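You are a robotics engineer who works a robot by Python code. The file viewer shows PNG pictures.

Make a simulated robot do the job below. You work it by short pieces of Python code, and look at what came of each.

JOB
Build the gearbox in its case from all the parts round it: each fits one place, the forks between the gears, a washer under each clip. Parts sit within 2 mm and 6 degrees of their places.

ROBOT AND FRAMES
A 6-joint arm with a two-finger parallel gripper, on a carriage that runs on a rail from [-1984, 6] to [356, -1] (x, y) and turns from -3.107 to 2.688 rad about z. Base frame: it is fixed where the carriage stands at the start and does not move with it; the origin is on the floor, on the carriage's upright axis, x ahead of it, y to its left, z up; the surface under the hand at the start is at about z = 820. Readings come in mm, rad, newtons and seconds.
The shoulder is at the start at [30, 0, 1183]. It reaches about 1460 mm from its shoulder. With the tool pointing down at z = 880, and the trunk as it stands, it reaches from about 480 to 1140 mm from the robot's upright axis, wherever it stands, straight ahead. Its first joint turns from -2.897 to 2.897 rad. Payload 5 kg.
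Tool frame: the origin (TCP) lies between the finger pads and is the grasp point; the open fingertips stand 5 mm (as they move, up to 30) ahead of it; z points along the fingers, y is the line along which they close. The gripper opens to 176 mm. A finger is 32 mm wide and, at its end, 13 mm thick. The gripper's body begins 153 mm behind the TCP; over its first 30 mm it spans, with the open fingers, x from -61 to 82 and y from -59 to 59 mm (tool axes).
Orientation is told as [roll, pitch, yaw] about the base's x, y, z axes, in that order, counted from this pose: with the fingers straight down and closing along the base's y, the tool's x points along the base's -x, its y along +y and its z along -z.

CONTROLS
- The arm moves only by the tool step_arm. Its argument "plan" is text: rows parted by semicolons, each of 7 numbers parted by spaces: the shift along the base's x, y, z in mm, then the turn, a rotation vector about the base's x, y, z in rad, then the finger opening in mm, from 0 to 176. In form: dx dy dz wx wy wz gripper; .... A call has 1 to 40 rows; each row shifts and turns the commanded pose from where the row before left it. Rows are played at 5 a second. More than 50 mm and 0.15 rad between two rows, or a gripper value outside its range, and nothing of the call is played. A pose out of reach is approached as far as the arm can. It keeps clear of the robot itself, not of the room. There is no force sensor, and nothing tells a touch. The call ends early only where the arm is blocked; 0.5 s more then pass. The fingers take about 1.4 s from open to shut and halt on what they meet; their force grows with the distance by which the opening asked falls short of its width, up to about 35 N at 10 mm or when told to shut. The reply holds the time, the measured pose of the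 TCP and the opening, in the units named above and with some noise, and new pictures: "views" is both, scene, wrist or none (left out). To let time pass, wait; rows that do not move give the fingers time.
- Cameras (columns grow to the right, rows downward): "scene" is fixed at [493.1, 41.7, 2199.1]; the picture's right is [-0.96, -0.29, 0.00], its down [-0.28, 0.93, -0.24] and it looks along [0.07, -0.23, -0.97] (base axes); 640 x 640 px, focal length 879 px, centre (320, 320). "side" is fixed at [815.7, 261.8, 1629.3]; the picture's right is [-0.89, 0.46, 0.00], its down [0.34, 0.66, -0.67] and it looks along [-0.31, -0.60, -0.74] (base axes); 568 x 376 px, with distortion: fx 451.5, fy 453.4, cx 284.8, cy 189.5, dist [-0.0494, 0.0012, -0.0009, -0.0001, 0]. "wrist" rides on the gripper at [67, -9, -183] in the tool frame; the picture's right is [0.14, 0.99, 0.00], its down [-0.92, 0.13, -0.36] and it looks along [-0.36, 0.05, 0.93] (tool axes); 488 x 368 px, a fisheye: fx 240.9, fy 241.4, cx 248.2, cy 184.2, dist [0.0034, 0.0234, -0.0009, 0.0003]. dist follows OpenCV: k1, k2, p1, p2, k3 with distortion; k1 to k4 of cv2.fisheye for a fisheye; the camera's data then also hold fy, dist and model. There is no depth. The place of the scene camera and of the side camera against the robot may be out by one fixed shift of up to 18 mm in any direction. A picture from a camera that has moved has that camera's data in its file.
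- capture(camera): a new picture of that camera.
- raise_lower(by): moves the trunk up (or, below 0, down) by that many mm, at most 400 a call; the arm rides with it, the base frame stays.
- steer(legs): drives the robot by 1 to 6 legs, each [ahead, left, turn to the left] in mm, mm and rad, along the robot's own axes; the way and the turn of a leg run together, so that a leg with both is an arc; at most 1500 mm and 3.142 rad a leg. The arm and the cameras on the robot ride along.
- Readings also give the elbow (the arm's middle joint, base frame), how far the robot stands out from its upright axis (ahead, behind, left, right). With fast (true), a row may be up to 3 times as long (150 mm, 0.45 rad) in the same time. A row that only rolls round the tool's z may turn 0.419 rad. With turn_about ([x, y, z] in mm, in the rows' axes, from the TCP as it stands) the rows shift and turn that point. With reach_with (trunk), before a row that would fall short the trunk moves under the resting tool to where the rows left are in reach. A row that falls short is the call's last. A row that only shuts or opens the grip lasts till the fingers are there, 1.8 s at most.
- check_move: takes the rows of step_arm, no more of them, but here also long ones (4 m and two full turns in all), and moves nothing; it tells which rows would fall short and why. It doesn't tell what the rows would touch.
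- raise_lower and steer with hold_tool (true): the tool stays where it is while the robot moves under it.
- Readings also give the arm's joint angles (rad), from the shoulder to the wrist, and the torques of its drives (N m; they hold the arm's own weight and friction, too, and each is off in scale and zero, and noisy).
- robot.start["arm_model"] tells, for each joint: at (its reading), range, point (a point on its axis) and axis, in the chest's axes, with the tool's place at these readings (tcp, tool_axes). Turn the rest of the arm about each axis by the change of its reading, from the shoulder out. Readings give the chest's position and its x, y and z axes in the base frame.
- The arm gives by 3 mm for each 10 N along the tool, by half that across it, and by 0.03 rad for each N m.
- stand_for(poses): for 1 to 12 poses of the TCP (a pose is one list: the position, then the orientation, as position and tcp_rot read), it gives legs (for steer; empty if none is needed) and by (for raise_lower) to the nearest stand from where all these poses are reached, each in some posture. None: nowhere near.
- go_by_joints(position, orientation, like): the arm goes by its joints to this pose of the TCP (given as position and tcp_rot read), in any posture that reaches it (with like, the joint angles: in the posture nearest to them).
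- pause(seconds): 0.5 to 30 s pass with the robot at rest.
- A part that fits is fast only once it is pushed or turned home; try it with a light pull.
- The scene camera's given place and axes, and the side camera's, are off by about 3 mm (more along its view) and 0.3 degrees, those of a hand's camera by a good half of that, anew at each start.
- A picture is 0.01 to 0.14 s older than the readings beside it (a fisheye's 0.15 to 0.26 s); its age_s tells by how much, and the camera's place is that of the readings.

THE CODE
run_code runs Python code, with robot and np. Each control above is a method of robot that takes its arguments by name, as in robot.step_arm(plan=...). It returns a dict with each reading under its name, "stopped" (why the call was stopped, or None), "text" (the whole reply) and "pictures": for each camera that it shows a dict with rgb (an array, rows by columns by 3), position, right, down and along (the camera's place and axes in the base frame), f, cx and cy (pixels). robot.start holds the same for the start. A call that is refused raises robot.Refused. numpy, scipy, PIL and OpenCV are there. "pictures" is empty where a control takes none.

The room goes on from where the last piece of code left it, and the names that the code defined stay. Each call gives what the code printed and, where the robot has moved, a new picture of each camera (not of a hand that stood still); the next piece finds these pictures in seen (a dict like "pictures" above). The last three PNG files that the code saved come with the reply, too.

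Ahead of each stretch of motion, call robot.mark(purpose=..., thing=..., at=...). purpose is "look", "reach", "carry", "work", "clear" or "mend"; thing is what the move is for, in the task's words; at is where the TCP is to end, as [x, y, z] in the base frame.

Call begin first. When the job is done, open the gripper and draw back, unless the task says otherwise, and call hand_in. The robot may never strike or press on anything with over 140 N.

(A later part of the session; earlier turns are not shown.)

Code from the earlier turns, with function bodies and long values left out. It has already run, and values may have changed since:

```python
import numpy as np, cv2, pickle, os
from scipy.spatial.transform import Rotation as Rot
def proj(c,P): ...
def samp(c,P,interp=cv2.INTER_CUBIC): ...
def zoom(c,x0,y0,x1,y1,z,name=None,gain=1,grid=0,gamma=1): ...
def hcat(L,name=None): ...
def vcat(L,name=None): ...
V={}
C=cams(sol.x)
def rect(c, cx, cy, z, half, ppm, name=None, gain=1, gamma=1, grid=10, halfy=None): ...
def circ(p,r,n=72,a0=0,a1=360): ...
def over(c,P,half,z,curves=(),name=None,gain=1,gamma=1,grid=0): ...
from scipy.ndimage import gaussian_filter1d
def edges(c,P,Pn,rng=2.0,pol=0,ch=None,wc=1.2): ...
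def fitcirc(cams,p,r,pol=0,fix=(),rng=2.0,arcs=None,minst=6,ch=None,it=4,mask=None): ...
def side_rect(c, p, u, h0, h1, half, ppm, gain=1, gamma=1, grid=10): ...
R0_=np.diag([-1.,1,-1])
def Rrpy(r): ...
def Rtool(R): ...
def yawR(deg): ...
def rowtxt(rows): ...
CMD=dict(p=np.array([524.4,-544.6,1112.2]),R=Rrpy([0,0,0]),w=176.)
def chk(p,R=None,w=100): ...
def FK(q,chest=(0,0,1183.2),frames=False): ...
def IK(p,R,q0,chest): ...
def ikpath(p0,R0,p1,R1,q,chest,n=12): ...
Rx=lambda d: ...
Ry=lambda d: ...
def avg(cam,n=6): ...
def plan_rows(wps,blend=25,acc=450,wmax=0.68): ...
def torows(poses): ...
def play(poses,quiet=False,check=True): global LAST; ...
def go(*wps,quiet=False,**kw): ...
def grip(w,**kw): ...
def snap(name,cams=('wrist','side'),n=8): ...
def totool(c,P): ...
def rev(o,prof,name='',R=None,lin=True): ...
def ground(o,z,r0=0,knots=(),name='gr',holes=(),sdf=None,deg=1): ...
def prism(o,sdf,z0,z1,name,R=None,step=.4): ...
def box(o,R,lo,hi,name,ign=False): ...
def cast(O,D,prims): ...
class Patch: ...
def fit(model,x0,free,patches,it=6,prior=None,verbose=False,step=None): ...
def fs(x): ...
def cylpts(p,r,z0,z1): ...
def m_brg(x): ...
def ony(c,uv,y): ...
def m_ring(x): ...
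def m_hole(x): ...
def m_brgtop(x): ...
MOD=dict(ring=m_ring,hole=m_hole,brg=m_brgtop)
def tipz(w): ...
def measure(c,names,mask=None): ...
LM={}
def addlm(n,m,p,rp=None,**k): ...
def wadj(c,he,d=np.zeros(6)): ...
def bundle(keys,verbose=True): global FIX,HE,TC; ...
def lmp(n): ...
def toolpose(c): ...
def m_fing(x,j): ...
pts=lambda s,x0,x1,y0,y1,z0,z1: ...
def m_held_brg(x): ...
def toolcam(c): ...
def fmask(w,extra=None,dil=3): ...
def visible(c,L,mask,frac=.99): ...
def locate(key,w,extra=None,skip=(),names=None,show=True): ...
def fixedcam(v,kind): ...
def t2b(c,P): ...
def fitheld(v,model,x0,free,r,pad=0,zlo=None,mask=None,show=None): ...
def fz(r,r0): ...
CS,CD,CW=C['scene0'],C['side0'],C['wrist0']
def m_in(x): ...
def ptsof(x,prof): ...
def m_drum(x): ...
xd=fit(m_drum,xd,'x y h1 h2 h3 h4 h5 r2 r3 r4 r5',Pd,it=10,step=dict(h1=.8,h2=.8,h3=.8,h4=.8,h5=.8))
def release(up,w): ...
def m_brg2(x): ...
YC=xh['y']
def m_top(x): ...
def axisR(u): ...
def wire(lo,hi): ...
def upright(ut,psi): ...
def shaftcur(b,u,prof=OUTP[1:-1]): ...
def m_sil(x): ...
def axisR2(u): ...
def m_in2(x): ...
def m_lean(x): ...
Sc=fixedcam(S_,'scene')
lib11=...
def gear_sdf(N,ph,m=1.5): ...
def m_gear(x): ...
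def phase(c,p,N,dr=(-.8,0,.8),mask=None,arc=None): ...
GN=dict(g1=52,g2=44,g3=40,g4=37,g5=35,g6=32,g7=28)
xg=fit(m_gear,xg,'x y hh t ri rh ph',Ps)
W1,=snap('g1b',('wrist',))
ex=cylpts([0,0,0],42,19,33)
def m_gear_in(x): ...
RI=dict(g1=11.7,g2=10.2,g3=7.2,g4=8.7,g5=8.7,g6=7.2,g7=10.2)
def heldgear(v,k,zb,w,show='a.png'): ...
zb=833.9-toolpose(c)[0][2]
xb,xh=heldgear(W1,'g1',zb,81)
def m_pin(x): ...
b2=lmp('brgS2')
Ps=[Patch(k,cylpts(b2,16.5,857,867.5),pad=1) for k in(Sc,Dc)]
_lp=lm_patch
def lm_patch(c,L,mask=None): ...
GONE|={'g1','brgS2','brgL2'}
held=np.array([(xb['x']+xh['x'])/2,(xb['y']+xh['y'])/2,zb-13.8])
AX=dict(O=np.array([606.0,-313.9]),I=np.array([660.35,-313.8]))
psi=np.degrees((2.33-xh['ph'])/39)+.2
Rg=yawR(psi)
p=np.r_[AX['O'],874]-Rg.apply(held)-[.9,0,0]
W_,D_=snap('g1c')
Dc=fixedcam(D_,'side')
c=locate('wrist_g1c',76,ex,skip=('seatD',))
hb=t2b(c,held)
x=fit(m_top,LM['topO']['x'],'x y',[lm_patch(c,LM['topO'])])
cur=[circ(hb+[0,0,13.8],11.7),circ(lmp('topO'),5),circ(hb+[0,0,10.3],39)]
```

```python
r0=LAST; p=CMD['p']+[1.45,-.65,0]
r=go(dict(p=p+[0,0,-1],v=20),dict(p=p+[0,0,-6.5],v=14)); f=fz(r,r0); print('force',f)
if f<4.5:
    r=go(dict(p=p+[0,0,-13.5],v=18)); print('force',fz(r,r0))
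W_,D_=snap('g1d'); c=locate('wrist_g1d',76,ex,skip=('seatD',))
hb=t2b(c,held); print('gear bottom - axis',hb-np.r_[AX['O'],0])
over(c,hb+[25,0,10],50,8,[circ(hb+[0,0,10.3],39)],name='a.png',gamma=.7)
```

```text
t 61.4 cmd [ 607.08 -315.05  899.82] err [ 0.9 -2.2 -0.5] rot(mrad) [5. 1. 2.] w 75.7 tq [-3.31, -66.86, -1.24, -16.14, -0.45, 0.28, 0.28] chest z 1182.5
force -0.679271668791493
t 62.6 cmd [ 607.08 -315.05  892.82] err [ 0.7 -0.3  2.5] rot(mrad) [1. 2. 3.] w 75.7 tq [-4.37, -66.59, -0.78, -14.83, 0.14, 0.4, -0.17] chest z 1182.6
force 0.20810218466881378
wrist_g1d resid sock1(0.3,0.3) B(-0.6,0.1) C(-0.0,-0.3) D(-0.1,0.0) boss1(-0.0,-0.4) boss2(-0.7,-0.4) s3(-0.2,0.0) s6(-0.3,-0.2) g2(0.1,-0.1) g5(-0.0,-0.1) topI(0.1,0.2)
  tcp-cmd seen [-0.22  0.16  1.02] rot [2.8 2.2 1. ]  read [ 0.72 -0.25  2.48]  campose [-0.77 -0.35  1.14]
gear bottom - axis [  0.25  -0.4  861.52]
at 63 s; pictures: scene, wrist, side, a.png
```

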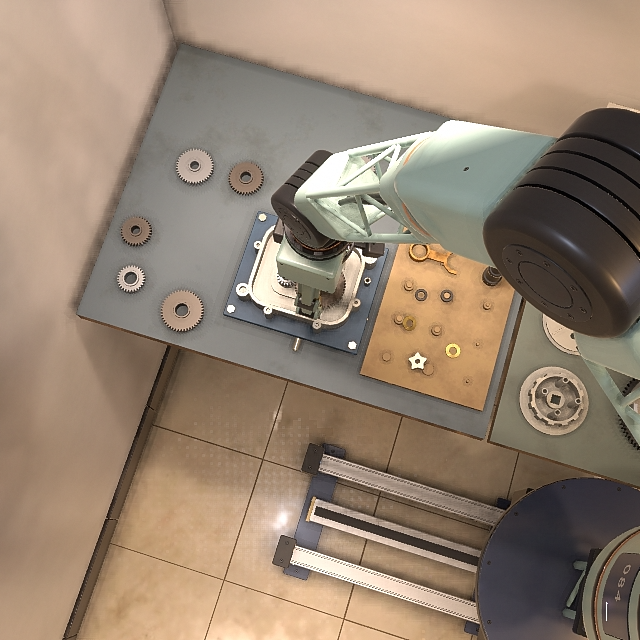

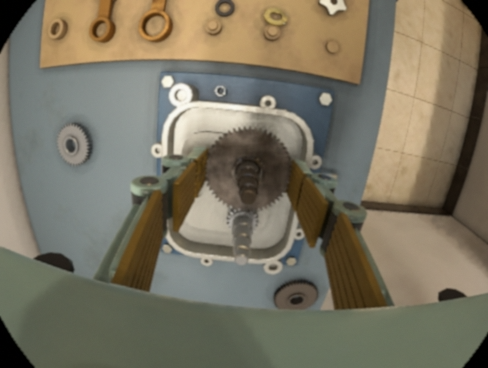

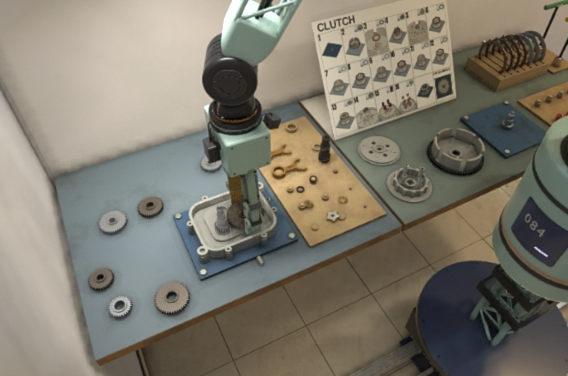

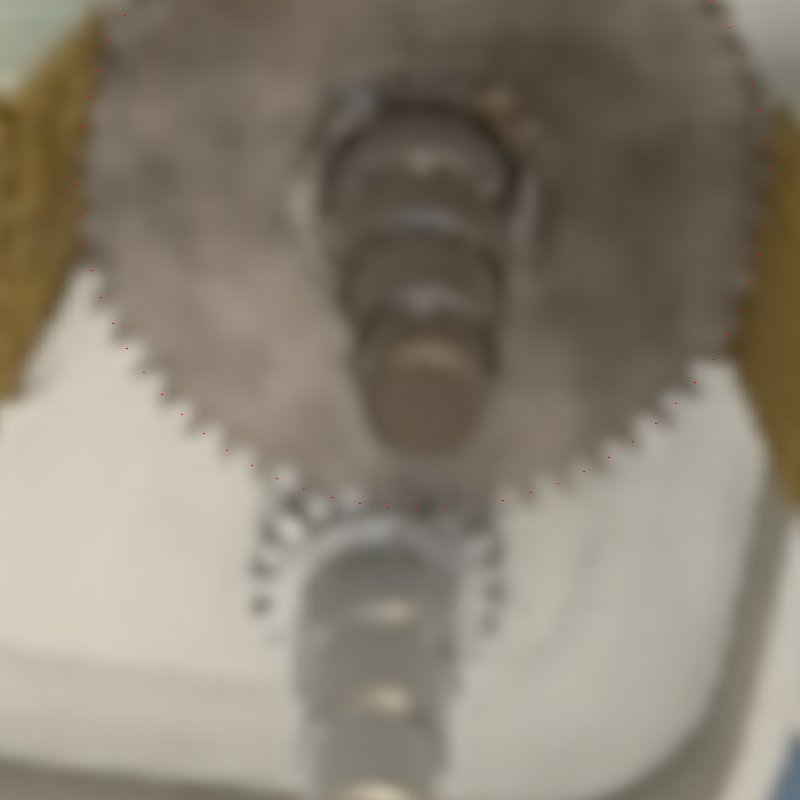

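```python
robot.mark(purpose="clear",thing="first gear of the output shaft (52 teeth)",at=[560,-315,935])
release(-1.5,84); p=CMD['p'].copy()
wps=[dict(p=p+[0,0,22],v=120,b=10),dict(p=p+[-55,0,55],b=25),dict(p=[349,-415,962],R=yawR(0),w=32,b=12),dict(p=[349,-415,935],v=90)]
ps=plan_rows(wps); robot.mark(purpose="reach",thing="shift drum",at=[349,-415,913]); play(ps)
W_,D_,S_=snap('dr0',('wrist','side','scene')); Dc=fixedcam(D_,'side'); Sc=fixedcam(S_,'scene')
c=locate('wrist_dr0',32,cylpts([0,0,0],16,20,110),skip=('seatD','topO','topI'))
def placedgear(k,ax,z0,cams,ph=None,free='z ph'):
    N=GN[k]; a=AX[ax]
    def m(x):
        o=np.array([x['x'],x['y'],x['z']]); g=gear_sdf(N,x['ph']/(N*.75))
        L=rev(o,[(RI[k],3.5),(RI[k]+3,3.5),(RI[k]+3,0)],'h')+rev(o,[(RI[k]+3,.01),(N*.75-4,.01)],'face')+prism(o,g,-10.3,0,'g')+ground(o,846.8,0,[(N*.75,6)],deg=2)
        for key,b in AX.items(): L+=[dict(q,ign=True) for q in rev([b[0],b[1],0],[(0,929),(6,929),(6,920),(11,880),(11,z0)],'s')]
        return L
    Ps=[Patch(cc,cylpts(a,N*.75+1.5,z0-8,z0),pad=1) for cc in cams]
    if ph is None: ph=phase(cams[0],[a[0],a[1],z0],N)[0]*N*.75
    x=fit(m,dict(x=a[0],y=a[1],z=z0,ph=ph),free,Ps,it=8); print(k,'face top',fs(x)); return x,Ps
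x,Ps=placedgear('g1','O',866.5,[Sc,Dc])
cur=[circ([*AX['O'],x['z']],40.5)]
hcat([over(Sc,[630,-314,866],45,6,cur),over(Dc,[630,-314,866],34,8,cur)],'a.png')
xd2=dict(xd); P=Patch(c,ptsof(xd,[(14,8),(15,24),(10,78),(3,86)]),pad=1,mask=fmask(32,dil=1)); xd2=fit(m_drum,xd2,'x y',[P]); print('drum',fs(xd2),np.array([xd2['x'],xd2['y']])-toolpose(c)[0][:2]); P.show(7,gamma=.5).save('b.png')
```

```text
t 66.0 cmd [ 349. -415.  935.] err [-1.2 -0.7  3. ] rot(mrad) [4. 5. 6.] w 32.0 tq [-3.76, -52.83, 0.28, -12.29, 0.2, 0.22, -0.05] chest z 1182.6
wrist_dr0 resid wash1(0.1,-1.4) sock2(-0.0,-0.0) B(-0.5,0.2) boss1(1.8,0.4)
  tcp-cmd seen [-0.26  0.71  3.48] rot [4.3 4.1 4.1]  read [-1.2 -0.7  3. ]  campose [-1.38 -0.39  3.19]
g1 face top z=867.14(0.14) ph=2.08(0.05) rms[29.6, 11.0]
drum x=350.00(0.05) y=-414.69(0.05) rms[5.2] [ 1.26 -0.4 ]
at 66 s; pictures: scene, wrist, side, a.png, b.png
```

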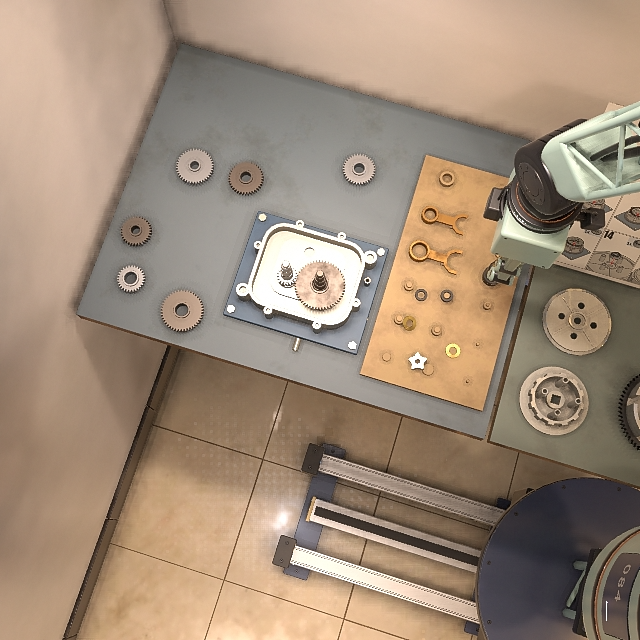

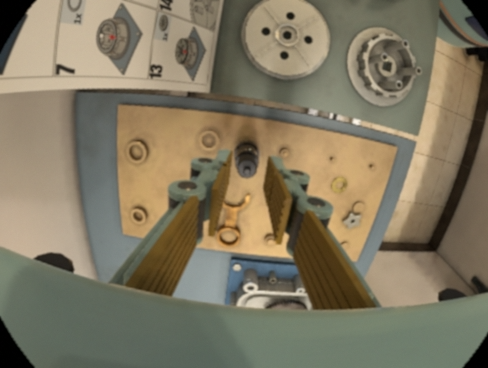

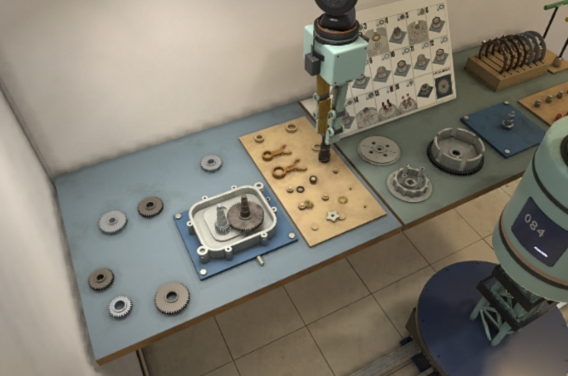

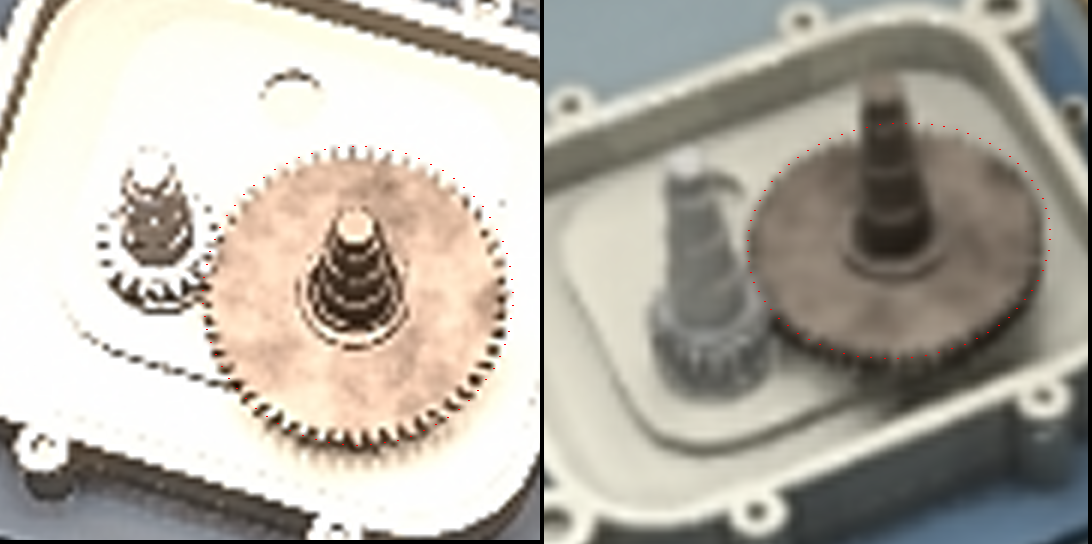

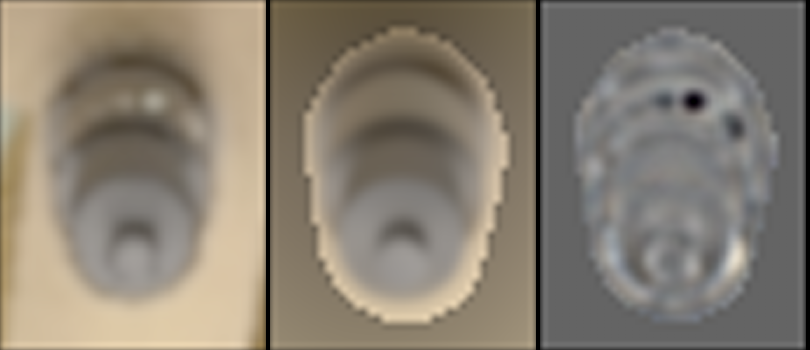

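```python
go(dict(p=[CMD['p'][0]+.8,CMD['p'][1]-.8,911.3],v=70)); grip(8)
W1,=snap('dr1',('wrist',)); ex=cylpts([0,0,0],15,0,87)
c=locate('wrist_dr1',18,ex,skip=('seatD','topO','topI'))
tp,Rt=toolpose(c); print(tp)
P=Patch(c,ptsof(xd,[(14,8),(15,24),(10,78),(3,86)]),pad=1,mask=fmask(18,dil=1)); x=fit(m_drum,xd,'x y',[P]); print('drum',fs(x),np.array([x['x'],x['y']])-tp[:2]); P.show(7,gamma=.5).save('b.png')
Ps=[Patch(k,ptsof(xd,[(14,8),(15,24),(10,78),(3,86)]),pad=1) for k in(CS,CD,C['wrist_dr0'],C['wrist_bL3'],C['wrist_bL4'],C['wrist_bL2'])]
x3=fit(m_drum,xd,'x y h2 h3 h4 h5 r2 r3 r4 r5',Ps,it=6,step=dict(h1=.8,h2=.8,h3=.8,h4=.8,h5=.8)); print(fs(x3))
```

```text
t 67.0 cmd [ 349.8 -415.8  911.3] err [ 1.  -2.7  1.6] rot(mrad) [4. 7. 4.] w 32.0 tq [-2.65, -56.72, -0.15, -8.58, -0.1, 0.07, 0.23] chest z 1182.6
t 67.8 cmd [ 349.8 -415.8  911.3] err [ 1.  -2.6  1.8] rot(mrad) [4. 7. 4.] w 19.1 tq [-3.08, -54.32, -0.69, -8.87, -0.19, -0.02, 0.13] chest z 1182.6
wrist_dr1 resid wash1(0.1,-0.5) sock2(-0.1,0.0) B(0.8,0.3) boss1(-0.2,0.1)
  tcp-cmd seen [ 0.26 -0.38  0.5 ] rot [4.9 7.6 4.7]  read [ 1.  -2.6  1.8]  campose [ 0.6  -0.98  0.38]
[ 350.06 -416.18  911.8 ]
drum x=349.94(0.04) y=-415.70(0.06) rms[9.0] [-0.12  0.48]
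x=349.81(0.04) y=-414.54(0.04) h2=22.24(0.29) h3=54.10(0.15) h4=76.74(0.11) h5=86.84(0.30) r2=14.56(0.08) r3=12.01(0.06) r4=8.85(0.05) r5=3.46(0.08) rms[19.8, 11.2, 5.1, 12.7, 12.9, 14.1]
at 68 s; pictures: scene, wrist, side, b.png
```

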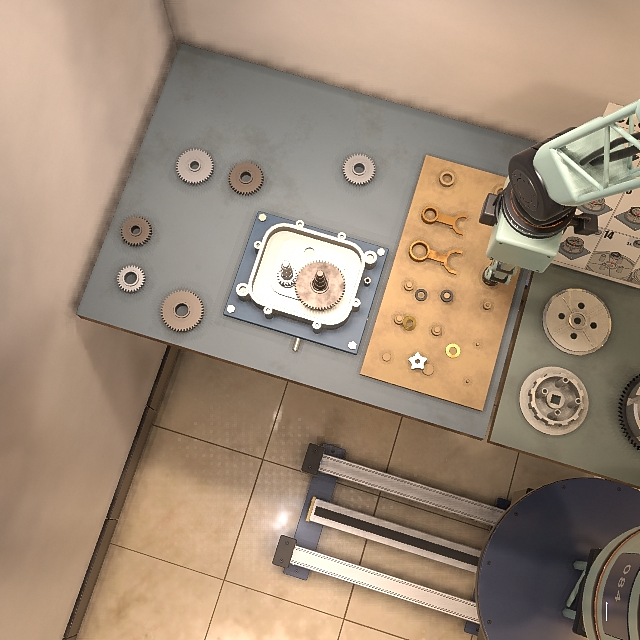

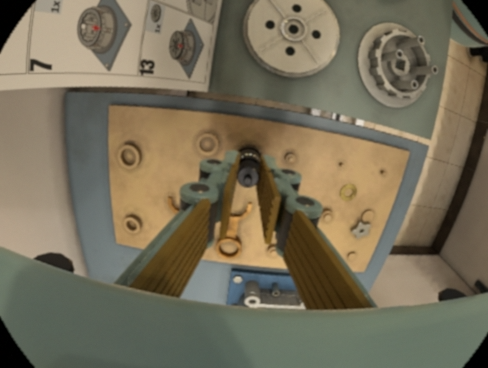

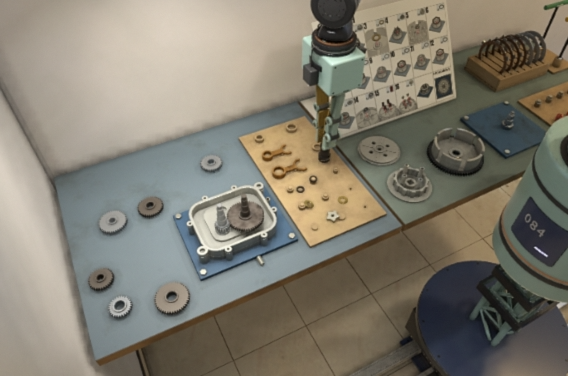

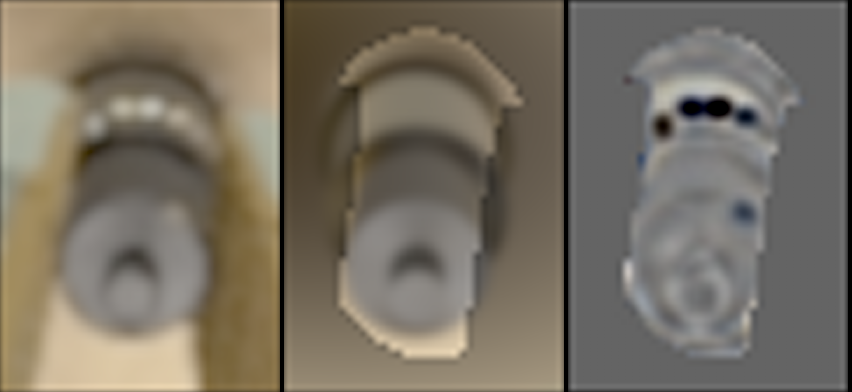

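```python
held=(np.array([349.85,-415.7,827.4])-tp)@(Rt@R0_); print(held); held[1]=.55
L=dict(LM['seatD'],rp=11); ks=['wrist_bL2','wrist_bS2','wrist_bS3','wrist_in2','wrist_in3','side0']
Ps=[lm_patch(C[k],L,V[k].get('mask')) for k in ks]
for k,P in zip(ks,Ps): print(k,fs(fit(m_hole,dict(L['x'],ri=8.2),'x y',[P])))
x=fit(m_hole,L['x'],'x y ri d',Ps); print(fs(x))
hcat([P.show(5) for P in Ps[:3]],'a.png')
```

```text
[  0.44   0.07 -84.4 ]
wrist_bL2 x=640.31(0.05) y=-366.52(0.04) rms[2.1]
wrist_bS2 x=640.36(0.07) y=-366.12(0.06) rms[5.6]
wrist_bS3 x=640.46(0.07) y=-366.22(0.05) rms[5.0]
wrist_in2 x=640.28(0.10) y=-365.99(0.10) rms[6.1]
wrist_in3 x=640.06(0.08) y=-366.26(0.08) rms[4.8]
side0 x=640.25(0.18) y=-366.45(0.19) rms[4.9]
x=640.29(0.03) y=-366.35(0.04) ri=8.07(0.03) d=4.54(0.18) rms[2.2, 5.8, 5.0, 6.2, 5.0, 5.0]
at 68 s; pictures: a.png
```

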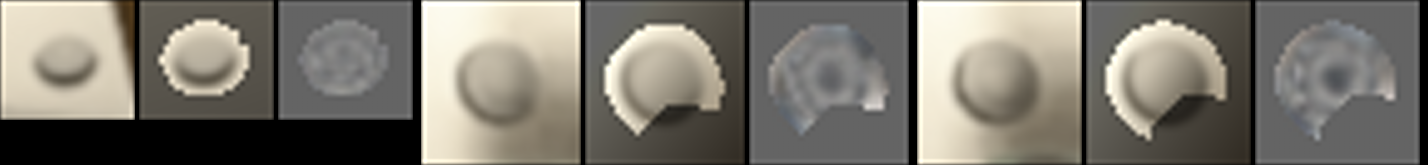

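```python
AX['D']=np.array([640.25,-366.25]); GONE.add('seatD')
Rd=Rot.from_rotvec([0,.006,0]); p=np.r_[AX['D'],846.8+3.5]-Rd.apply(held)-[.8,0,0]
robot.mark(purpose="carry",thing="shift drum",at=list(p-[0,0,8.5]))
go(dict(p=[CMD['p'][0],CMD['p'][1],966],v=150,b=25),dict(p=[p[0],p[1],966],R=Rd,b=12),dict(p=p,v=60))
W_,D_=snap('dr2'); Dc=fixedcam(D_,'side')
c=locate('wrist_dr2',19.1,ex)
hb=t2b(c,held); print('foot - seat',hb-np.r_[AX['D'],846.8])
cur=[circ([*AX['D'],846.8],8.2),circ(hb,8),circ(hb+[0,0,5],15),circ(t2b(c,held+[-.55,0,76.3]),10)]
hcat([over(c,hb+[0,0,40],45,7,cur,gamma=.6),over(Dc,hb+[0,0,20],25,12,cur,gamma=.6)],'a.png')
```

```text
t 71.0 cmd [ 639.52 -366.8   934.7 ] err [-0.7 -1.4  0.9] rot(mrad) [2. 1. 6.] w 19.1 tq [-2.79, -68.09, 0.42, -16.41, 0.24, 0.07, -0.33] chest z 1182.6
wrist_dr2 resid B(-0.3,0.1) D(-0.0,-0.3) boss1(0.3,-0.0) s2(0.1,-0.1) s3(-0.0,-0.5) s4(-0.3,-0.5) s5(-0.7,-0.6) s6(0.3,0.3) g5(-0.1,0.2) topO(0.0,0.0)
  tcp-cmd seen [-1.49 -0.39  3.03] rot [2.7 2.9 4.9]  read [-0.72 -1.4   0.9 ]  campose [-1.38 -0.19  1.68]
foot - seat [-2.53 -0.16  6.53]
at 71 s; pictures: scene, wrist, side, a.png
```

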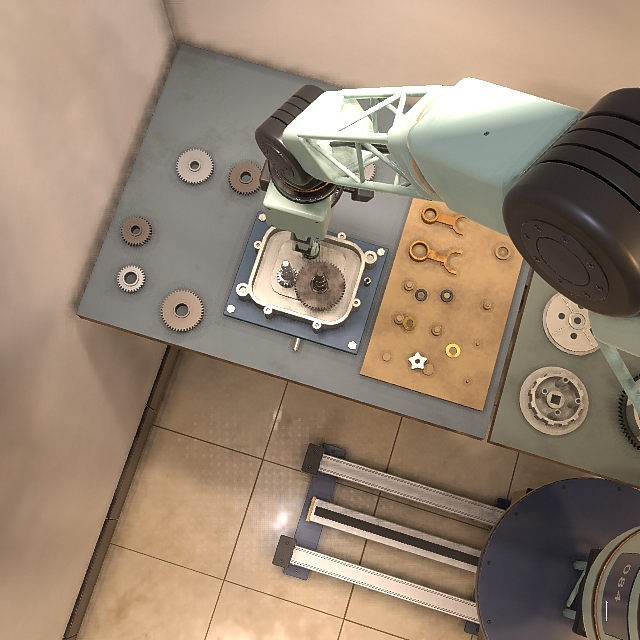

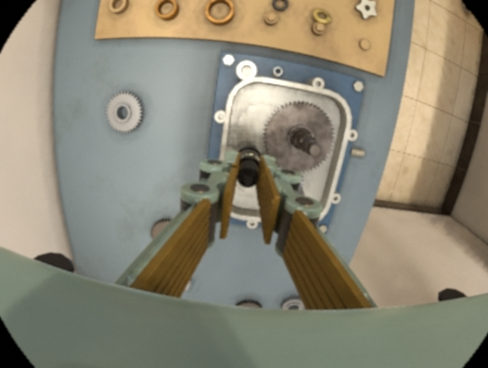

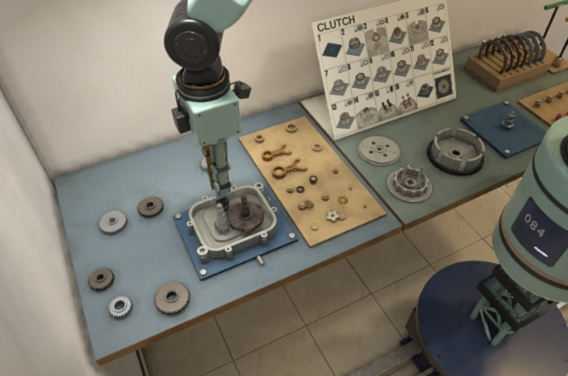

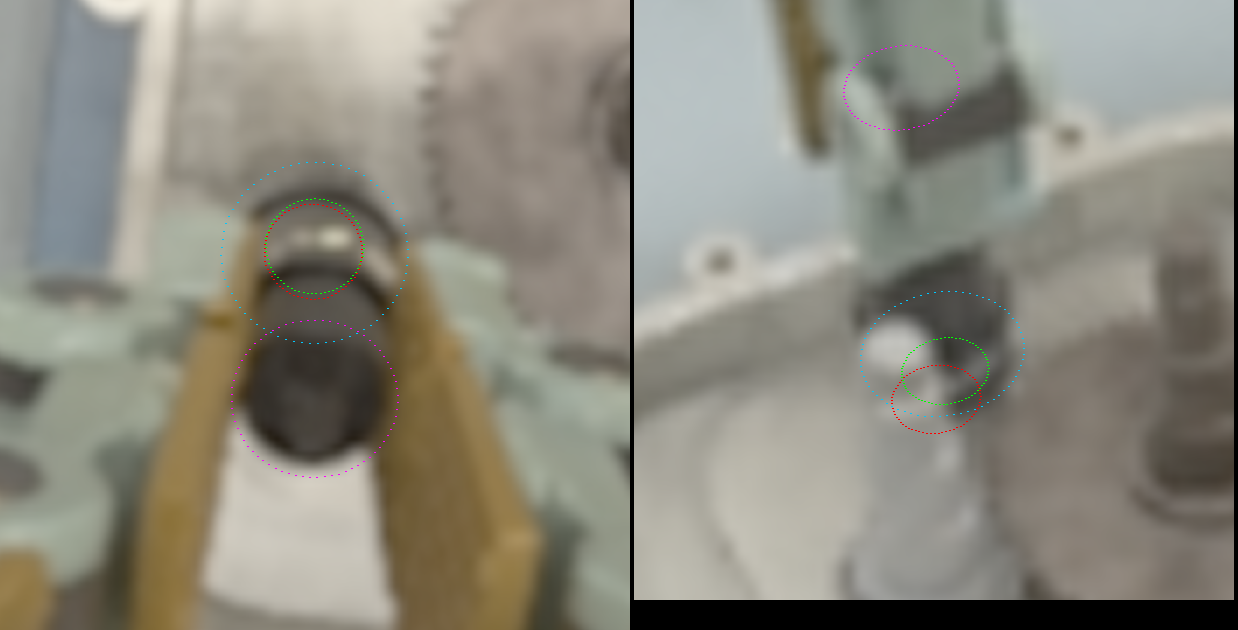

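```python
go(dict(p=CMD['p']+[2.3,.1,-3.5],v=25))
W_,=snap('dr3',('wrist',)); c=locate('wrist_dr3',19.1,ex)
hb=t2b(c,held); d=hb-np.r_[AX['D'],846.8]; print('foot - seat',d)
if np.hypot(*d[:2])<1.2:
    r0=LAST; p=CMD['p']-[d[0],d[1],d[2]]
    r=go(dict(p=p+[0,0,d[2]-.8],v=20),dict(p=p+[0,0,-3],v=14)); f=fz(r,r0); print('force',f)
    if f<4.5:
        robot.mark(purpose="work",thing="shift drum",at=list(p-[0,0,5]))
        r=go(dict(p=p+[0,0,-9],v=14)); print('force',fz(r,r0))
    W_,=snap('dr4',('wrist',)); c=locate('wrist_dr4',19.1,ex)
    hb=t2b(c,held); print('foot - seat',hb-np.r_[AX['D'],846.8])
```

```text
t 71.7 cmd [ 641.82 -366.7   931.2 ] err [-0.4 -1.3  2.6] rot(mrad) [1. 2. 6.] w 19.1 tq [-3.06, -69.55, -1.69, -16.36, 0.01, 0.46, -0.14] chest z 1182.6
wrist_dr3 resid B(-0.3,0.2) D(0.1,0.1) boss1(0.1,0.0) s2(0.0,-0.0) s3(-0.1,-0.3) s4(-0.1,-0.4) s5(-0.1,0.1) g5(0.1,0.1) topO(-0.0,-0.1)
  tcp-cmd seen [-2.2  -0.16  2.  ] rot [3.3 3.  4.7]  read [-0.42 -1.3   2.6 ]  campose [-1.54 -1.03  1.37]
foot - seat [-0.96  0.22  2.01]
t 72.5 cmd [ 642.78 -366.92  926.19] err [-1.8 -0.5  2.2] rot(mrad) [-3.  2.  4.] w 19.1 tq [-4.51, -68.55, -0.02, -15.53, 0.34, 0.47, -0.14] chest z 1182.6
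force 1.4478411086025362
t 73.3 cmd [ 642.78 -366.92  920.19] err [ 0.5 -0.5  6.3] rot(mrad) [ 5. 11.  3.] w 19.1 tq [-3.28, -58.73, -0.99, -13.91, 0.02, -1.63, -0.14] chest z 1183.8
force 12.891986061209526
wrist_dr4 resid B(-0.4,-0.1) D(-0.2,0.3) boss1(0.3,-0.3) s2(0.2,-0.5) s3(-0.1,-0.4) s4(-0.1,-0.3) s5(0.0,-0.3) s6(-0.7,-0.5) g5(-0.0,0.2) topO(1.0,1.2)
  tcp-cmd seen [-1.13 -0.13  5.73] rot [5.3 7.  5.4]  read [ 0.52 -0.48  6.31]  campose [-1.58 -0.97  5.38]
foot - seat [ 0.73  0.19 -5.27]
at 73 s; pictures: scene, wrist, side
```

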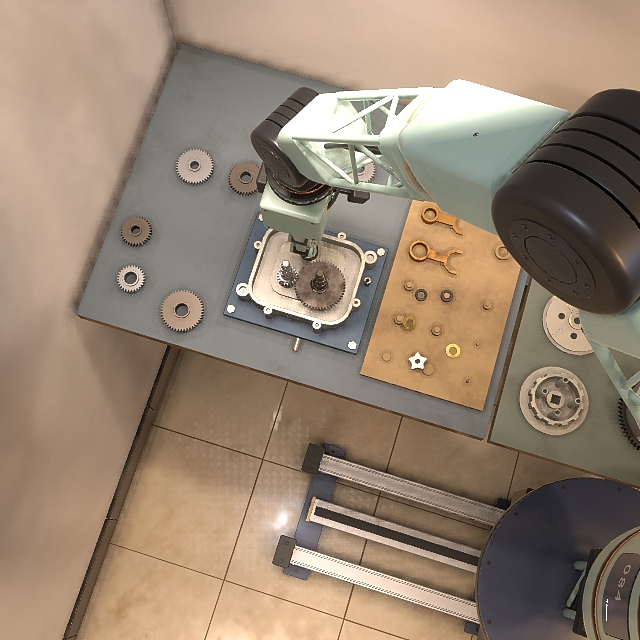

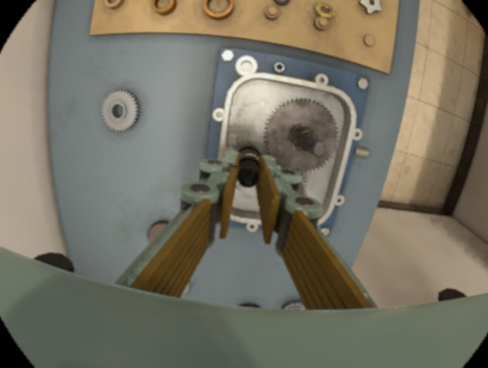

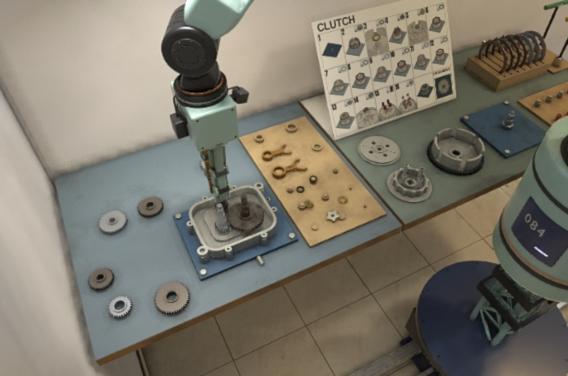

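```python
lib12=r'''
def fork_sdf(x):
    L,rm,wm,hw,e=x['L'],x['rm'],x['wm'],x['hw'],x['e']
    def f(a,b):   # a along the fork from the ring's centre
        r=np.hypot(a-L,b); mouth=np.maximum(np.abs(r-rm-wm/2)-wm/2,a-L-e)
        web=np.maximum(np.maximum(np.abs(b)-hw,x['ri']+.5-np.hypot(a,b)),np.maximum(np.maximum(-a,a-L),rm+.2-r))
        return np.minimum(mouth,web)
    return f
def fork_prims(x):
    R=Rot.from_euler('z',x['a0']+x['an']/60).as_matrix(); o=np.array([x['x'],x['y'],x['z']])
    return rev(o,[(x['ri'],-x['h']),(x['ri'],0),(x['ro'],0),(x['ro'],-x['h'])],'r')+prism(o,fork_sdf(x),-x['d']-x['t'],-x['d'],'w',R=R)
def m_fork(x):
    o=[x['x'],x['y'],x['z']]; return fork_prims(x)+ground(o,x['z']-x['h'],0,[(x['ro'],4)],deg=2)
def forkpts(x):
    an=x['a0']+x['an']/60; m=[x['x']+x['L']*np.cos(an),x['y']+x['L']*np.sin(an),0]; a=np.degrees(an)
    return np.r_[cylpts([x['x'],x['y']],x['ro'],x['z']-x['h'],x['z']),circ([m[0],m[1],x['z']-x['d']],x['rm']+x['wm'],12,a+70,a+290)]
'''
open('lib12.py','w').write(lib12); exec(lib12)
FK_={}
for n,x in(('L',dict(x=472,y=-423.3,z=839.8,ri=13.3,ro=16.2,L=62.4,rm=15.5,e=4)),('S',dict(x=472,y=-488.3,z=839.8,ri=10.3,ro=13.2,L=55.8,rm=12.5,e=4))):
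    x.update(h=12.4,d=5,t=3,wm=4,hw=7,a0=np.pi,an=0)
    Ps=[Patch(C[k],forkpts(x),pad=2) for k in('wrist_in0','wrist_in1','scene0','side0')]
    x=fit(m_fork,x,'x y z an ri ro h d t L rm wm hw e',Ps,it=8); print(n,fs(x)); FK_[n]=x
    hcat([vcat([Ps[1].show(4)]),vcat([Ps[2].show(4),Ps[3].show(5)])],n+'.png')
```

```text
L x=471.51(0.05) y=-423.93(0.04) z=838.75(0.24) an=-0.07(0.08) ri=12.68(0.05) ro=16.66(0.06) h=11.83(0.34) d=3.02(0.36) t=8.41(0.37) L=61.34(0.16) rm=15.24(0.11) wm=5.78(0.15) hw=7.50(0.08) e=5.18(0.26) rms[9.6, 9.9, 19.8, 9.7]
S x=471.44(0.05) y=-487.76(0.09) z=841.24(0.28) an=-0.54(0.14) ri=9.84(0.06) ro=13.64(0.08) h=11.80(0.36) d=3.53(0.37) t=7.96(0.41) L=55.03(0.15) rm=12.54(0.12) wm=4.90(0.17) hw=7.14(0.08) e=3.91(0.27) rms[7.8, 7.0, 15.1, 6.2]
at 73 s; pictures: L.png, S.png
```

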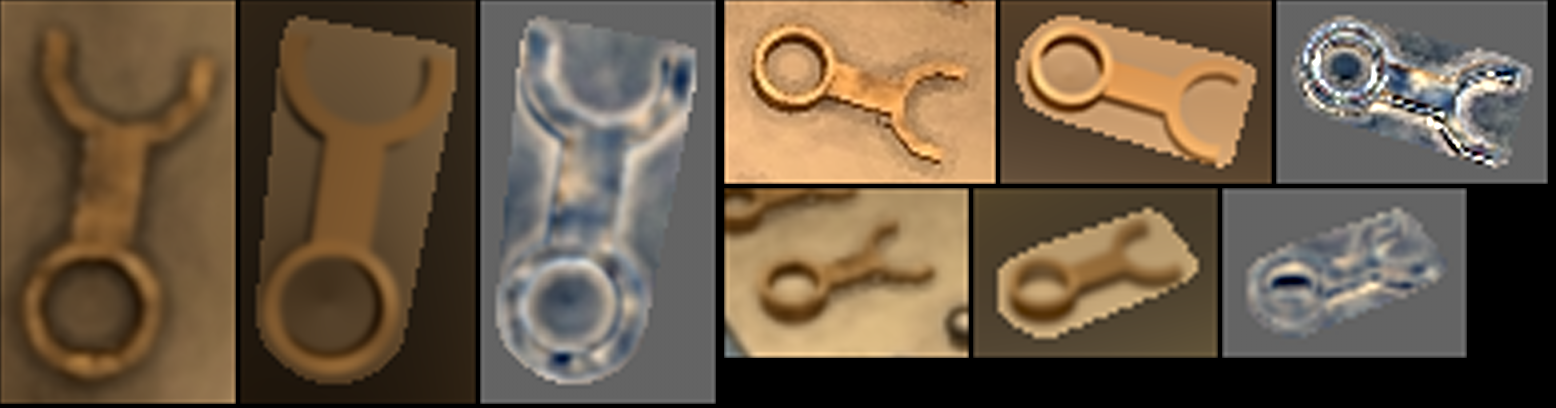

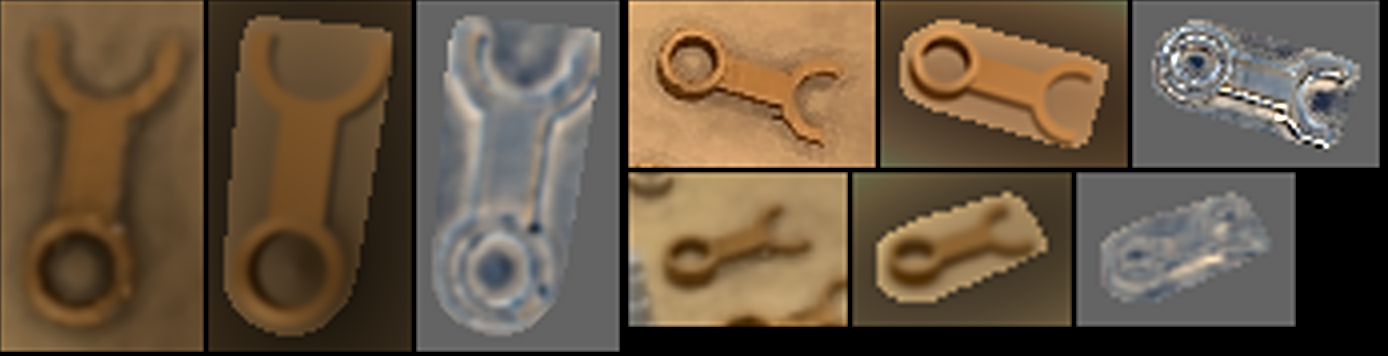

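```python
robot.mark(purpose="clear",thing="shift drum",at=[600,-370,950])
release(4.5,28); p=CMD['p'].copy()
robot.mark(purpose="reach",thing="large shift fork",at=[471.5,-424.5,861])
go(dict(p=p+[0,0,14],v=120,b=7),dict(p=p+[-50,-4,24],b=20),dict(p=[471.5,-424.5,925],R=yawR(0),w=44,b=22),dict(p=[471.5,-424.5,880],v=100))
W_,D_,S_=snap('fL0',('wrist','side','scene')); Dc=fixedcam(D_,'side'); Sc=fixedcam(S_,'scene')
c=locate('wrist_fL0',44,skip=('topO','topI'))
def m_ringtop(x):
    o=[x['x'],x['y'],x['z']]; return rev(o,[(0,-x['h']),(x['ri']-5,-x['h']),(x['ri']-2.5,-x['h']),(x['ri'],-x['h']),(x['ri'],0),(x['ro'],0),(x['ro'],-x['h'])],'r')+ground(o,x['z']-x['h'],x['ro'],[(x['ro'],3)])
x=dict(x=471.5,y=-424,z=839.6,h=12.2,ri=13.3,ro=16.2); P=Patch(c,circ([471.5,-424,839.6],15.5,24),pad=0); x=fit(m_ringtop,x,'x y ri',[P]); print(fs(x),np.array([x['x'],x['y'],x['z']])-toolpose(c)[0])
xdr=dict(x3,x=AX['D'][0],y=AX['D'][1],z=841.6); Ps=[Patch(k,ptsof(xdr,[(12,54),(9,77),(3,86)]),pad=1) for k in(Sc,Dc)]
y=fit(m_drum,xdr,'x y z',Ps); print('drum',fs(y))
hcat([zoom(W_,195,70,305,200,5,gamma=.7),over(Dc,[640,-366,885],28,11,[ptsof(xdr,[(15,22.3),(12.8,54),(9.8,76.7),(3.4,86.8)])],gamma=.7)],'a.png')
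```

```text
t 76.4 cmd [ 471.5 -424.5  880. ] err [-1.1  0.9  0.3] rot(mrad) [2. 2. 3.] w 44.0 tq [-6.12, -62.15, -0.49, -11.44, 0.05, 0.31, 0.04] chest z 1183.2
wrist_fL0 resid wash1(0.3,-2.0) clip1(0.3,0.2) sock1(-0.1,-0.0) sock2(0.1,0.1) B(-0.7,-0.2) D(-0.9,-0.6) s2(0.0,-0.4)
  tcp-cmd seen [-2.13 -0.69  0.67] rot [ 0.4 -0.4  2.9]  read [-1.1  0.9  0.3]  campose [-2.47 -0.66 -0.95]
x=471.54(0.07) y=-423.88(0.05) ri=12.98(0.06) rms[7.3] [  2.16   1.31 -41.07]
drum x=640.69(0.09) y=-365.87(0.19) z=841.11(0.34) rms[32.4, 13.2]
at 76 s; pictures: scene, wrist, side, a.png
```

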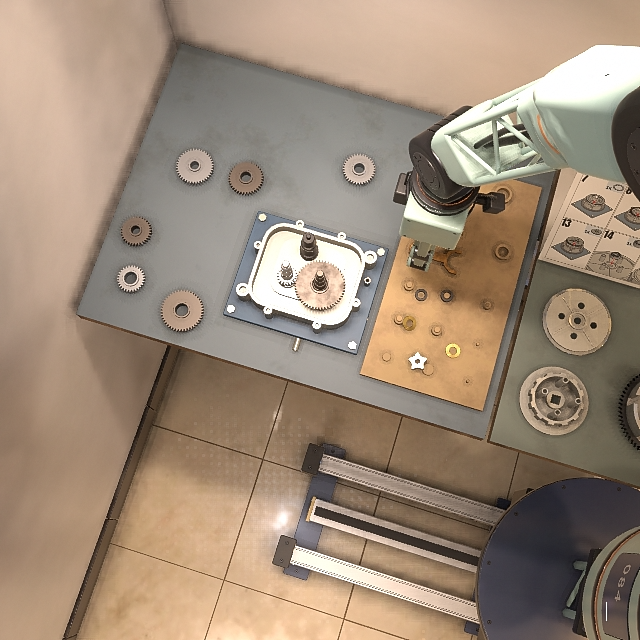

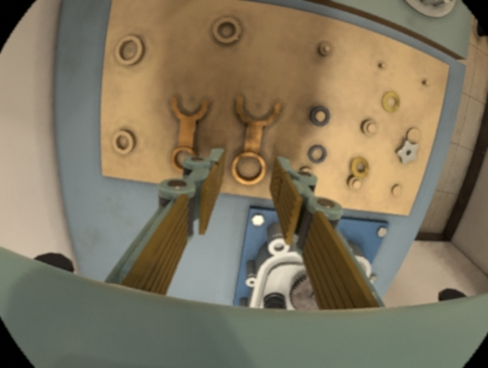

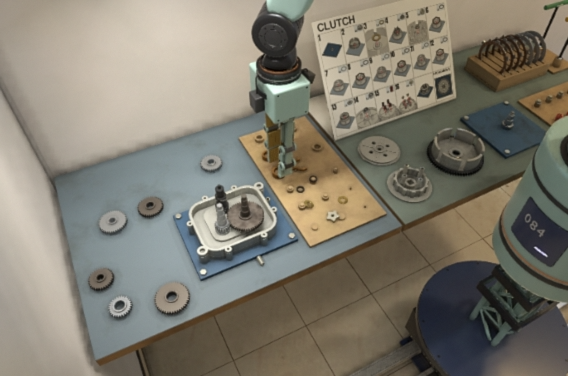

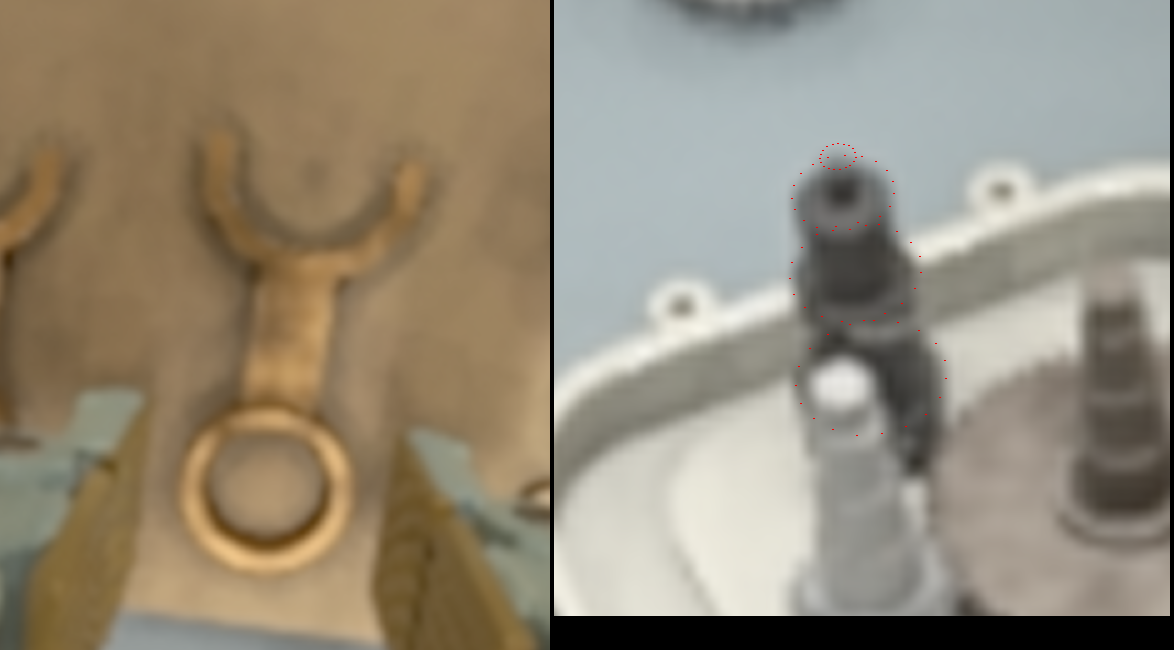

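```python
go(dict(p=[CMD['p'][0]+2.0,CMD['p'][1]+.75,860.8],v=70)); grip(22)
W1,=snap('fL1',('wrist',))
def forkhull(x,m=1): 
    return [cylpts([0,0,0],x['ro']+m,22,35),np.array([[a,b,z] for a in(0,x['L']+6) for b in(-21,21) for z in(25,31)],float)]
ex=forkhull(FK_['L']); c=locate('wrist_fL1',32,ex,skip=('topO','topI'))
zb=839.6-toolpose(c)[0][2]; print(zb)
def heldfork(v,n,zb,w):
    F=FK_[n]; ri={'L':13.2,'S':10.2}[n]; tc=toolcam(v)
    x=fitheld(v,m_ringtop,dict(x=0,y=YC,z=zb,h=12.2,ri=ri,ro=ri+3),'x y ri',ri+2.2); print('ring',fs(x))
    # mouth: the middle line between the prongs
    ys=np.arange(-26,26,.1); out=[]
    for a in F['L']+np.array([-7,-4,-1,2]):
        prof=samp(tc,np.stack([np.full_like(ys,x['x']-a),ys,np.full_like(ys,zb-4.5)],-1)[None])[0]; v_=prof[:,0]-prof[:,2]; v_=v_-gaussian_filter1d(v_,40); v_[np.abs(np.abs(ys-YC)-F['rm']-1.5)>6]=0
        cc=np.convolve(v_,v_); i=cc[400:640].argmax()+400; out.append((2*ys[0]+i*.1)/2)
    ym=np.median(out); ang=np.degrees(np.arctan2(ym-x['y'],-F['L']))%360; print('mouth y',np.round(out,2),'direction',ang)
    return x,ang
xr,ang=heldfork(W1,'L',zb,32)
rect(toolcam(W1),-25,0,zb-4.5,50,8,'a.png',gamma=.8,halfy=30)
```

```text
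t 77.5 cmd [ 473.5  -423.75  860.8 ] err [-2.6 -0.8  2.3] rot(mrad) [1. 2. 2.] w 44.0 tq [-2.46, -63.18, 1.35, -12.27, 0.12, 0.31, 0.13] chest z 1183.2
t 78.2 cmd [ 473.5  -423.75  860.8 ] err [-2.7 -0.6  2.4] rot(mrad) [1. 2. 2.] w 33.9 tq [-2.76, -61.03, 0.71, -9.55, 0.03, -0.03, -0.02] chest z 1183.2
wrist_fL1 resid wash1(0.3,-0.6) clip1(-0.2,-0.1) sock1(0.1,0.0) sock2(-0.1,0.0) B(-0.1,0.3) D(0.5,1.0) s2(0.8,-0.1)
  tcp-cmd seen [-1.79 -0.05  1.39] rot [0.  5.2 1.3]  read [-2.7  -0.65  2.4 ]  campose [-2.5   0.13  1.22]
-22.591424544858
ring x=0.43(0.05) y=0.55(0.04) ri=13.02(0.04) rms[5.6]
mouth y [0.6  0.8  0.8  0.85] direction 179.7668672326765
at 78 s; pictures: scene, wrist, side, a.png
```

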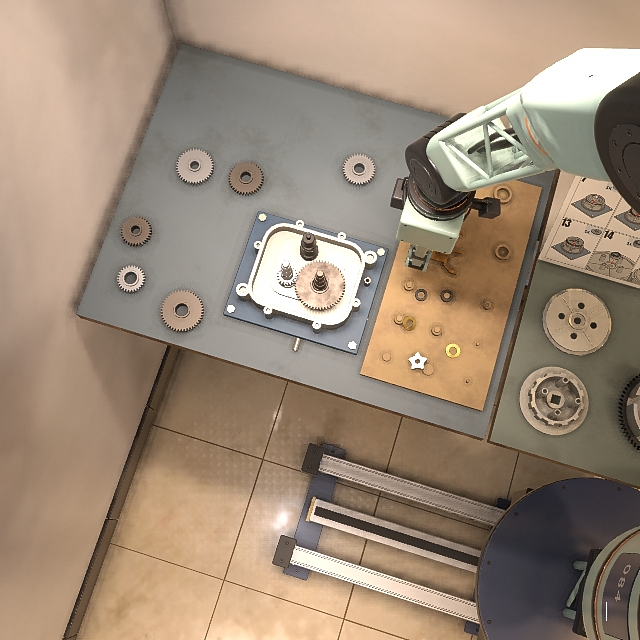

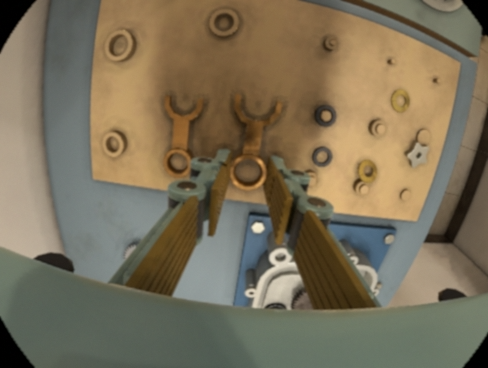

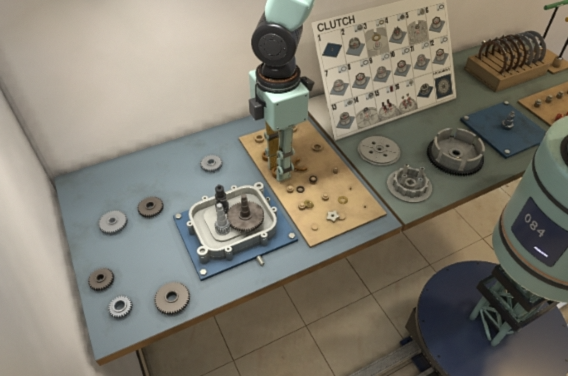

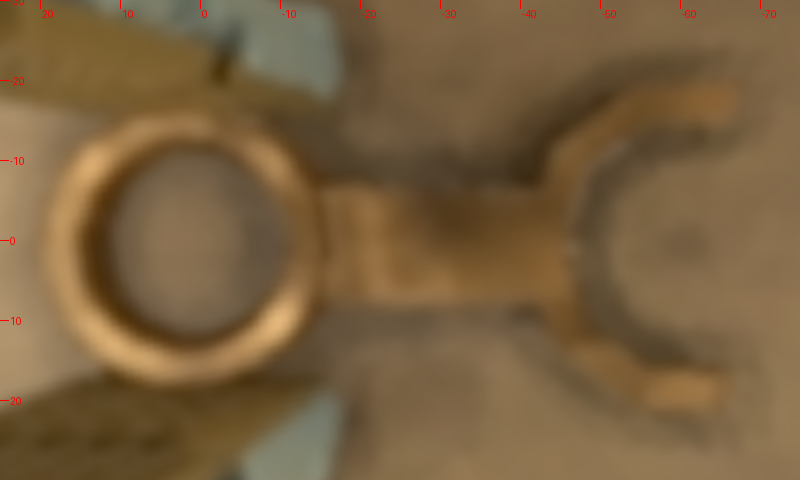

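```python
held=np.array([xr['x'],xr['y'],zb-12.2]); AX['D']=np.array([640.45,-366.1])
dO=AX['O']-AX['D']; psi=np.degrees(np.arctan2(dO[1],dO[0]))-ang; Rk=yawR(psi); print(psi,np.hypot(*dO))
p=np.r_[AX['D'],898]-Rk.apply(held)+[.7,0,0]
robot.mark(purpose="carry",thing="large shift fork",at=[p[0],p[1],899])
go(dict(p=[CMD['p'][0],CMD['p'][1],915],v=150,b=25),dict(p=[560,-400,978],R=yawR(psi*.6),b=30),dict(p=[p[0],p[1],978],R=Rk,b=8),dict(p=[p[0],p[1],965],v=70),dict(p=p,v=70))
W_,D_=snap('fL2'); Dc=fixedcam(D_,'side')
c=locate('wrist_fL2',34,ex,skip=('topO',))
def m_drumtop(x):
    o=[x['x'],x['y'],x['z']]
    return rev(o,[(0,10),(x['rp'],10),(x['rp'],0),(x['ro'],0),(x['ro']+.8,-.8),(x['ro']+.8,-22)],'d')+ground(o,x['z']-22,0,[(10,3)],deg=2)
def drumtop(c,show=None):
    x=dict(x=AX['D'][0],y=AX['D'][1],z=918.2,rp=3.3,ro=8.9); P=Patch(c,np.r_[circ([*AX['D'],918.2],9,20),circ([*AX['D'],928.2],3.5,12)],pad=1); x=fit(m_drumtop,x,'x y',[P]); print('drum top',fs(x))
    if show: P.show(8,gamma=.6).save(show)
    return x
xt=drumtop(c,'b.png')
hb=t2b(c,held); hm=t2b(c,held+np.r_[62.4*np.cos(np.radians(ang)),62.4*np.sin(np.radians(ang)),6]); print('ring - drum',hb-np.r_[AX['D'],0],'mouth - shaft',hm-np.r_[AX['O'],0])
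cur=[circ(hb+[0,0,12.2],13.1),circ([*AX['D'],918.2],9),circ(hm,15.8),circ(lmp('topO'),5)]
hcat([over(c,(hb+hm)/2,65,5,cur,gamma=.6),over(Dc,(hb+hm)/2,28,11,cur,gamma=.7)],'a.png')
```

```text
-56.34358522203044 62.54312512179103
t 81.7 cmd [ 640.45 -366.05  932.79] err [-1.  -1.2  3. ] rot(mrad) [ 3.  1. -2.] w 33.9 tq [-5.24, -67.55, 0.13, -16.54, -0.14, 0.28, -0.15] chest z 1183.2
wrist_fL2 resid clip1(-0.3,-0.2) sock1(0.1,0.1) sock2(0.0,0.1) B(0.2,-0.3) C(0.0,0.1) D(0.1,0.2) boss1(0.1,-0.1) boss2(-0.2,-0.1) s1(-0.7,0.5) s3(-0.2,0.0) s4(0.3,0.1) s5(0.0,-0.2) g2(-0.3,0.0) g6(0.5,-0.1) g7(-0.1,-0.1) topI(0.6,0.5)
  tcp-cmd seen [-2.27 -0.69  1.96] rot [ 5.4  1.8 -1.3]  read [-0.95 -1.15  3.01]  campose [-0.98 -1.53  2.13]
drum top x=640.93(0.13) y=-366.34(0.18) rms[3.9]
ring - drum [ -1.63  -0.51 899.95] mouth - shaft [ -1.47  -0.61 906.3 ]
at 82 s; pictures: scene, wrist, side, b.png, a.png
```

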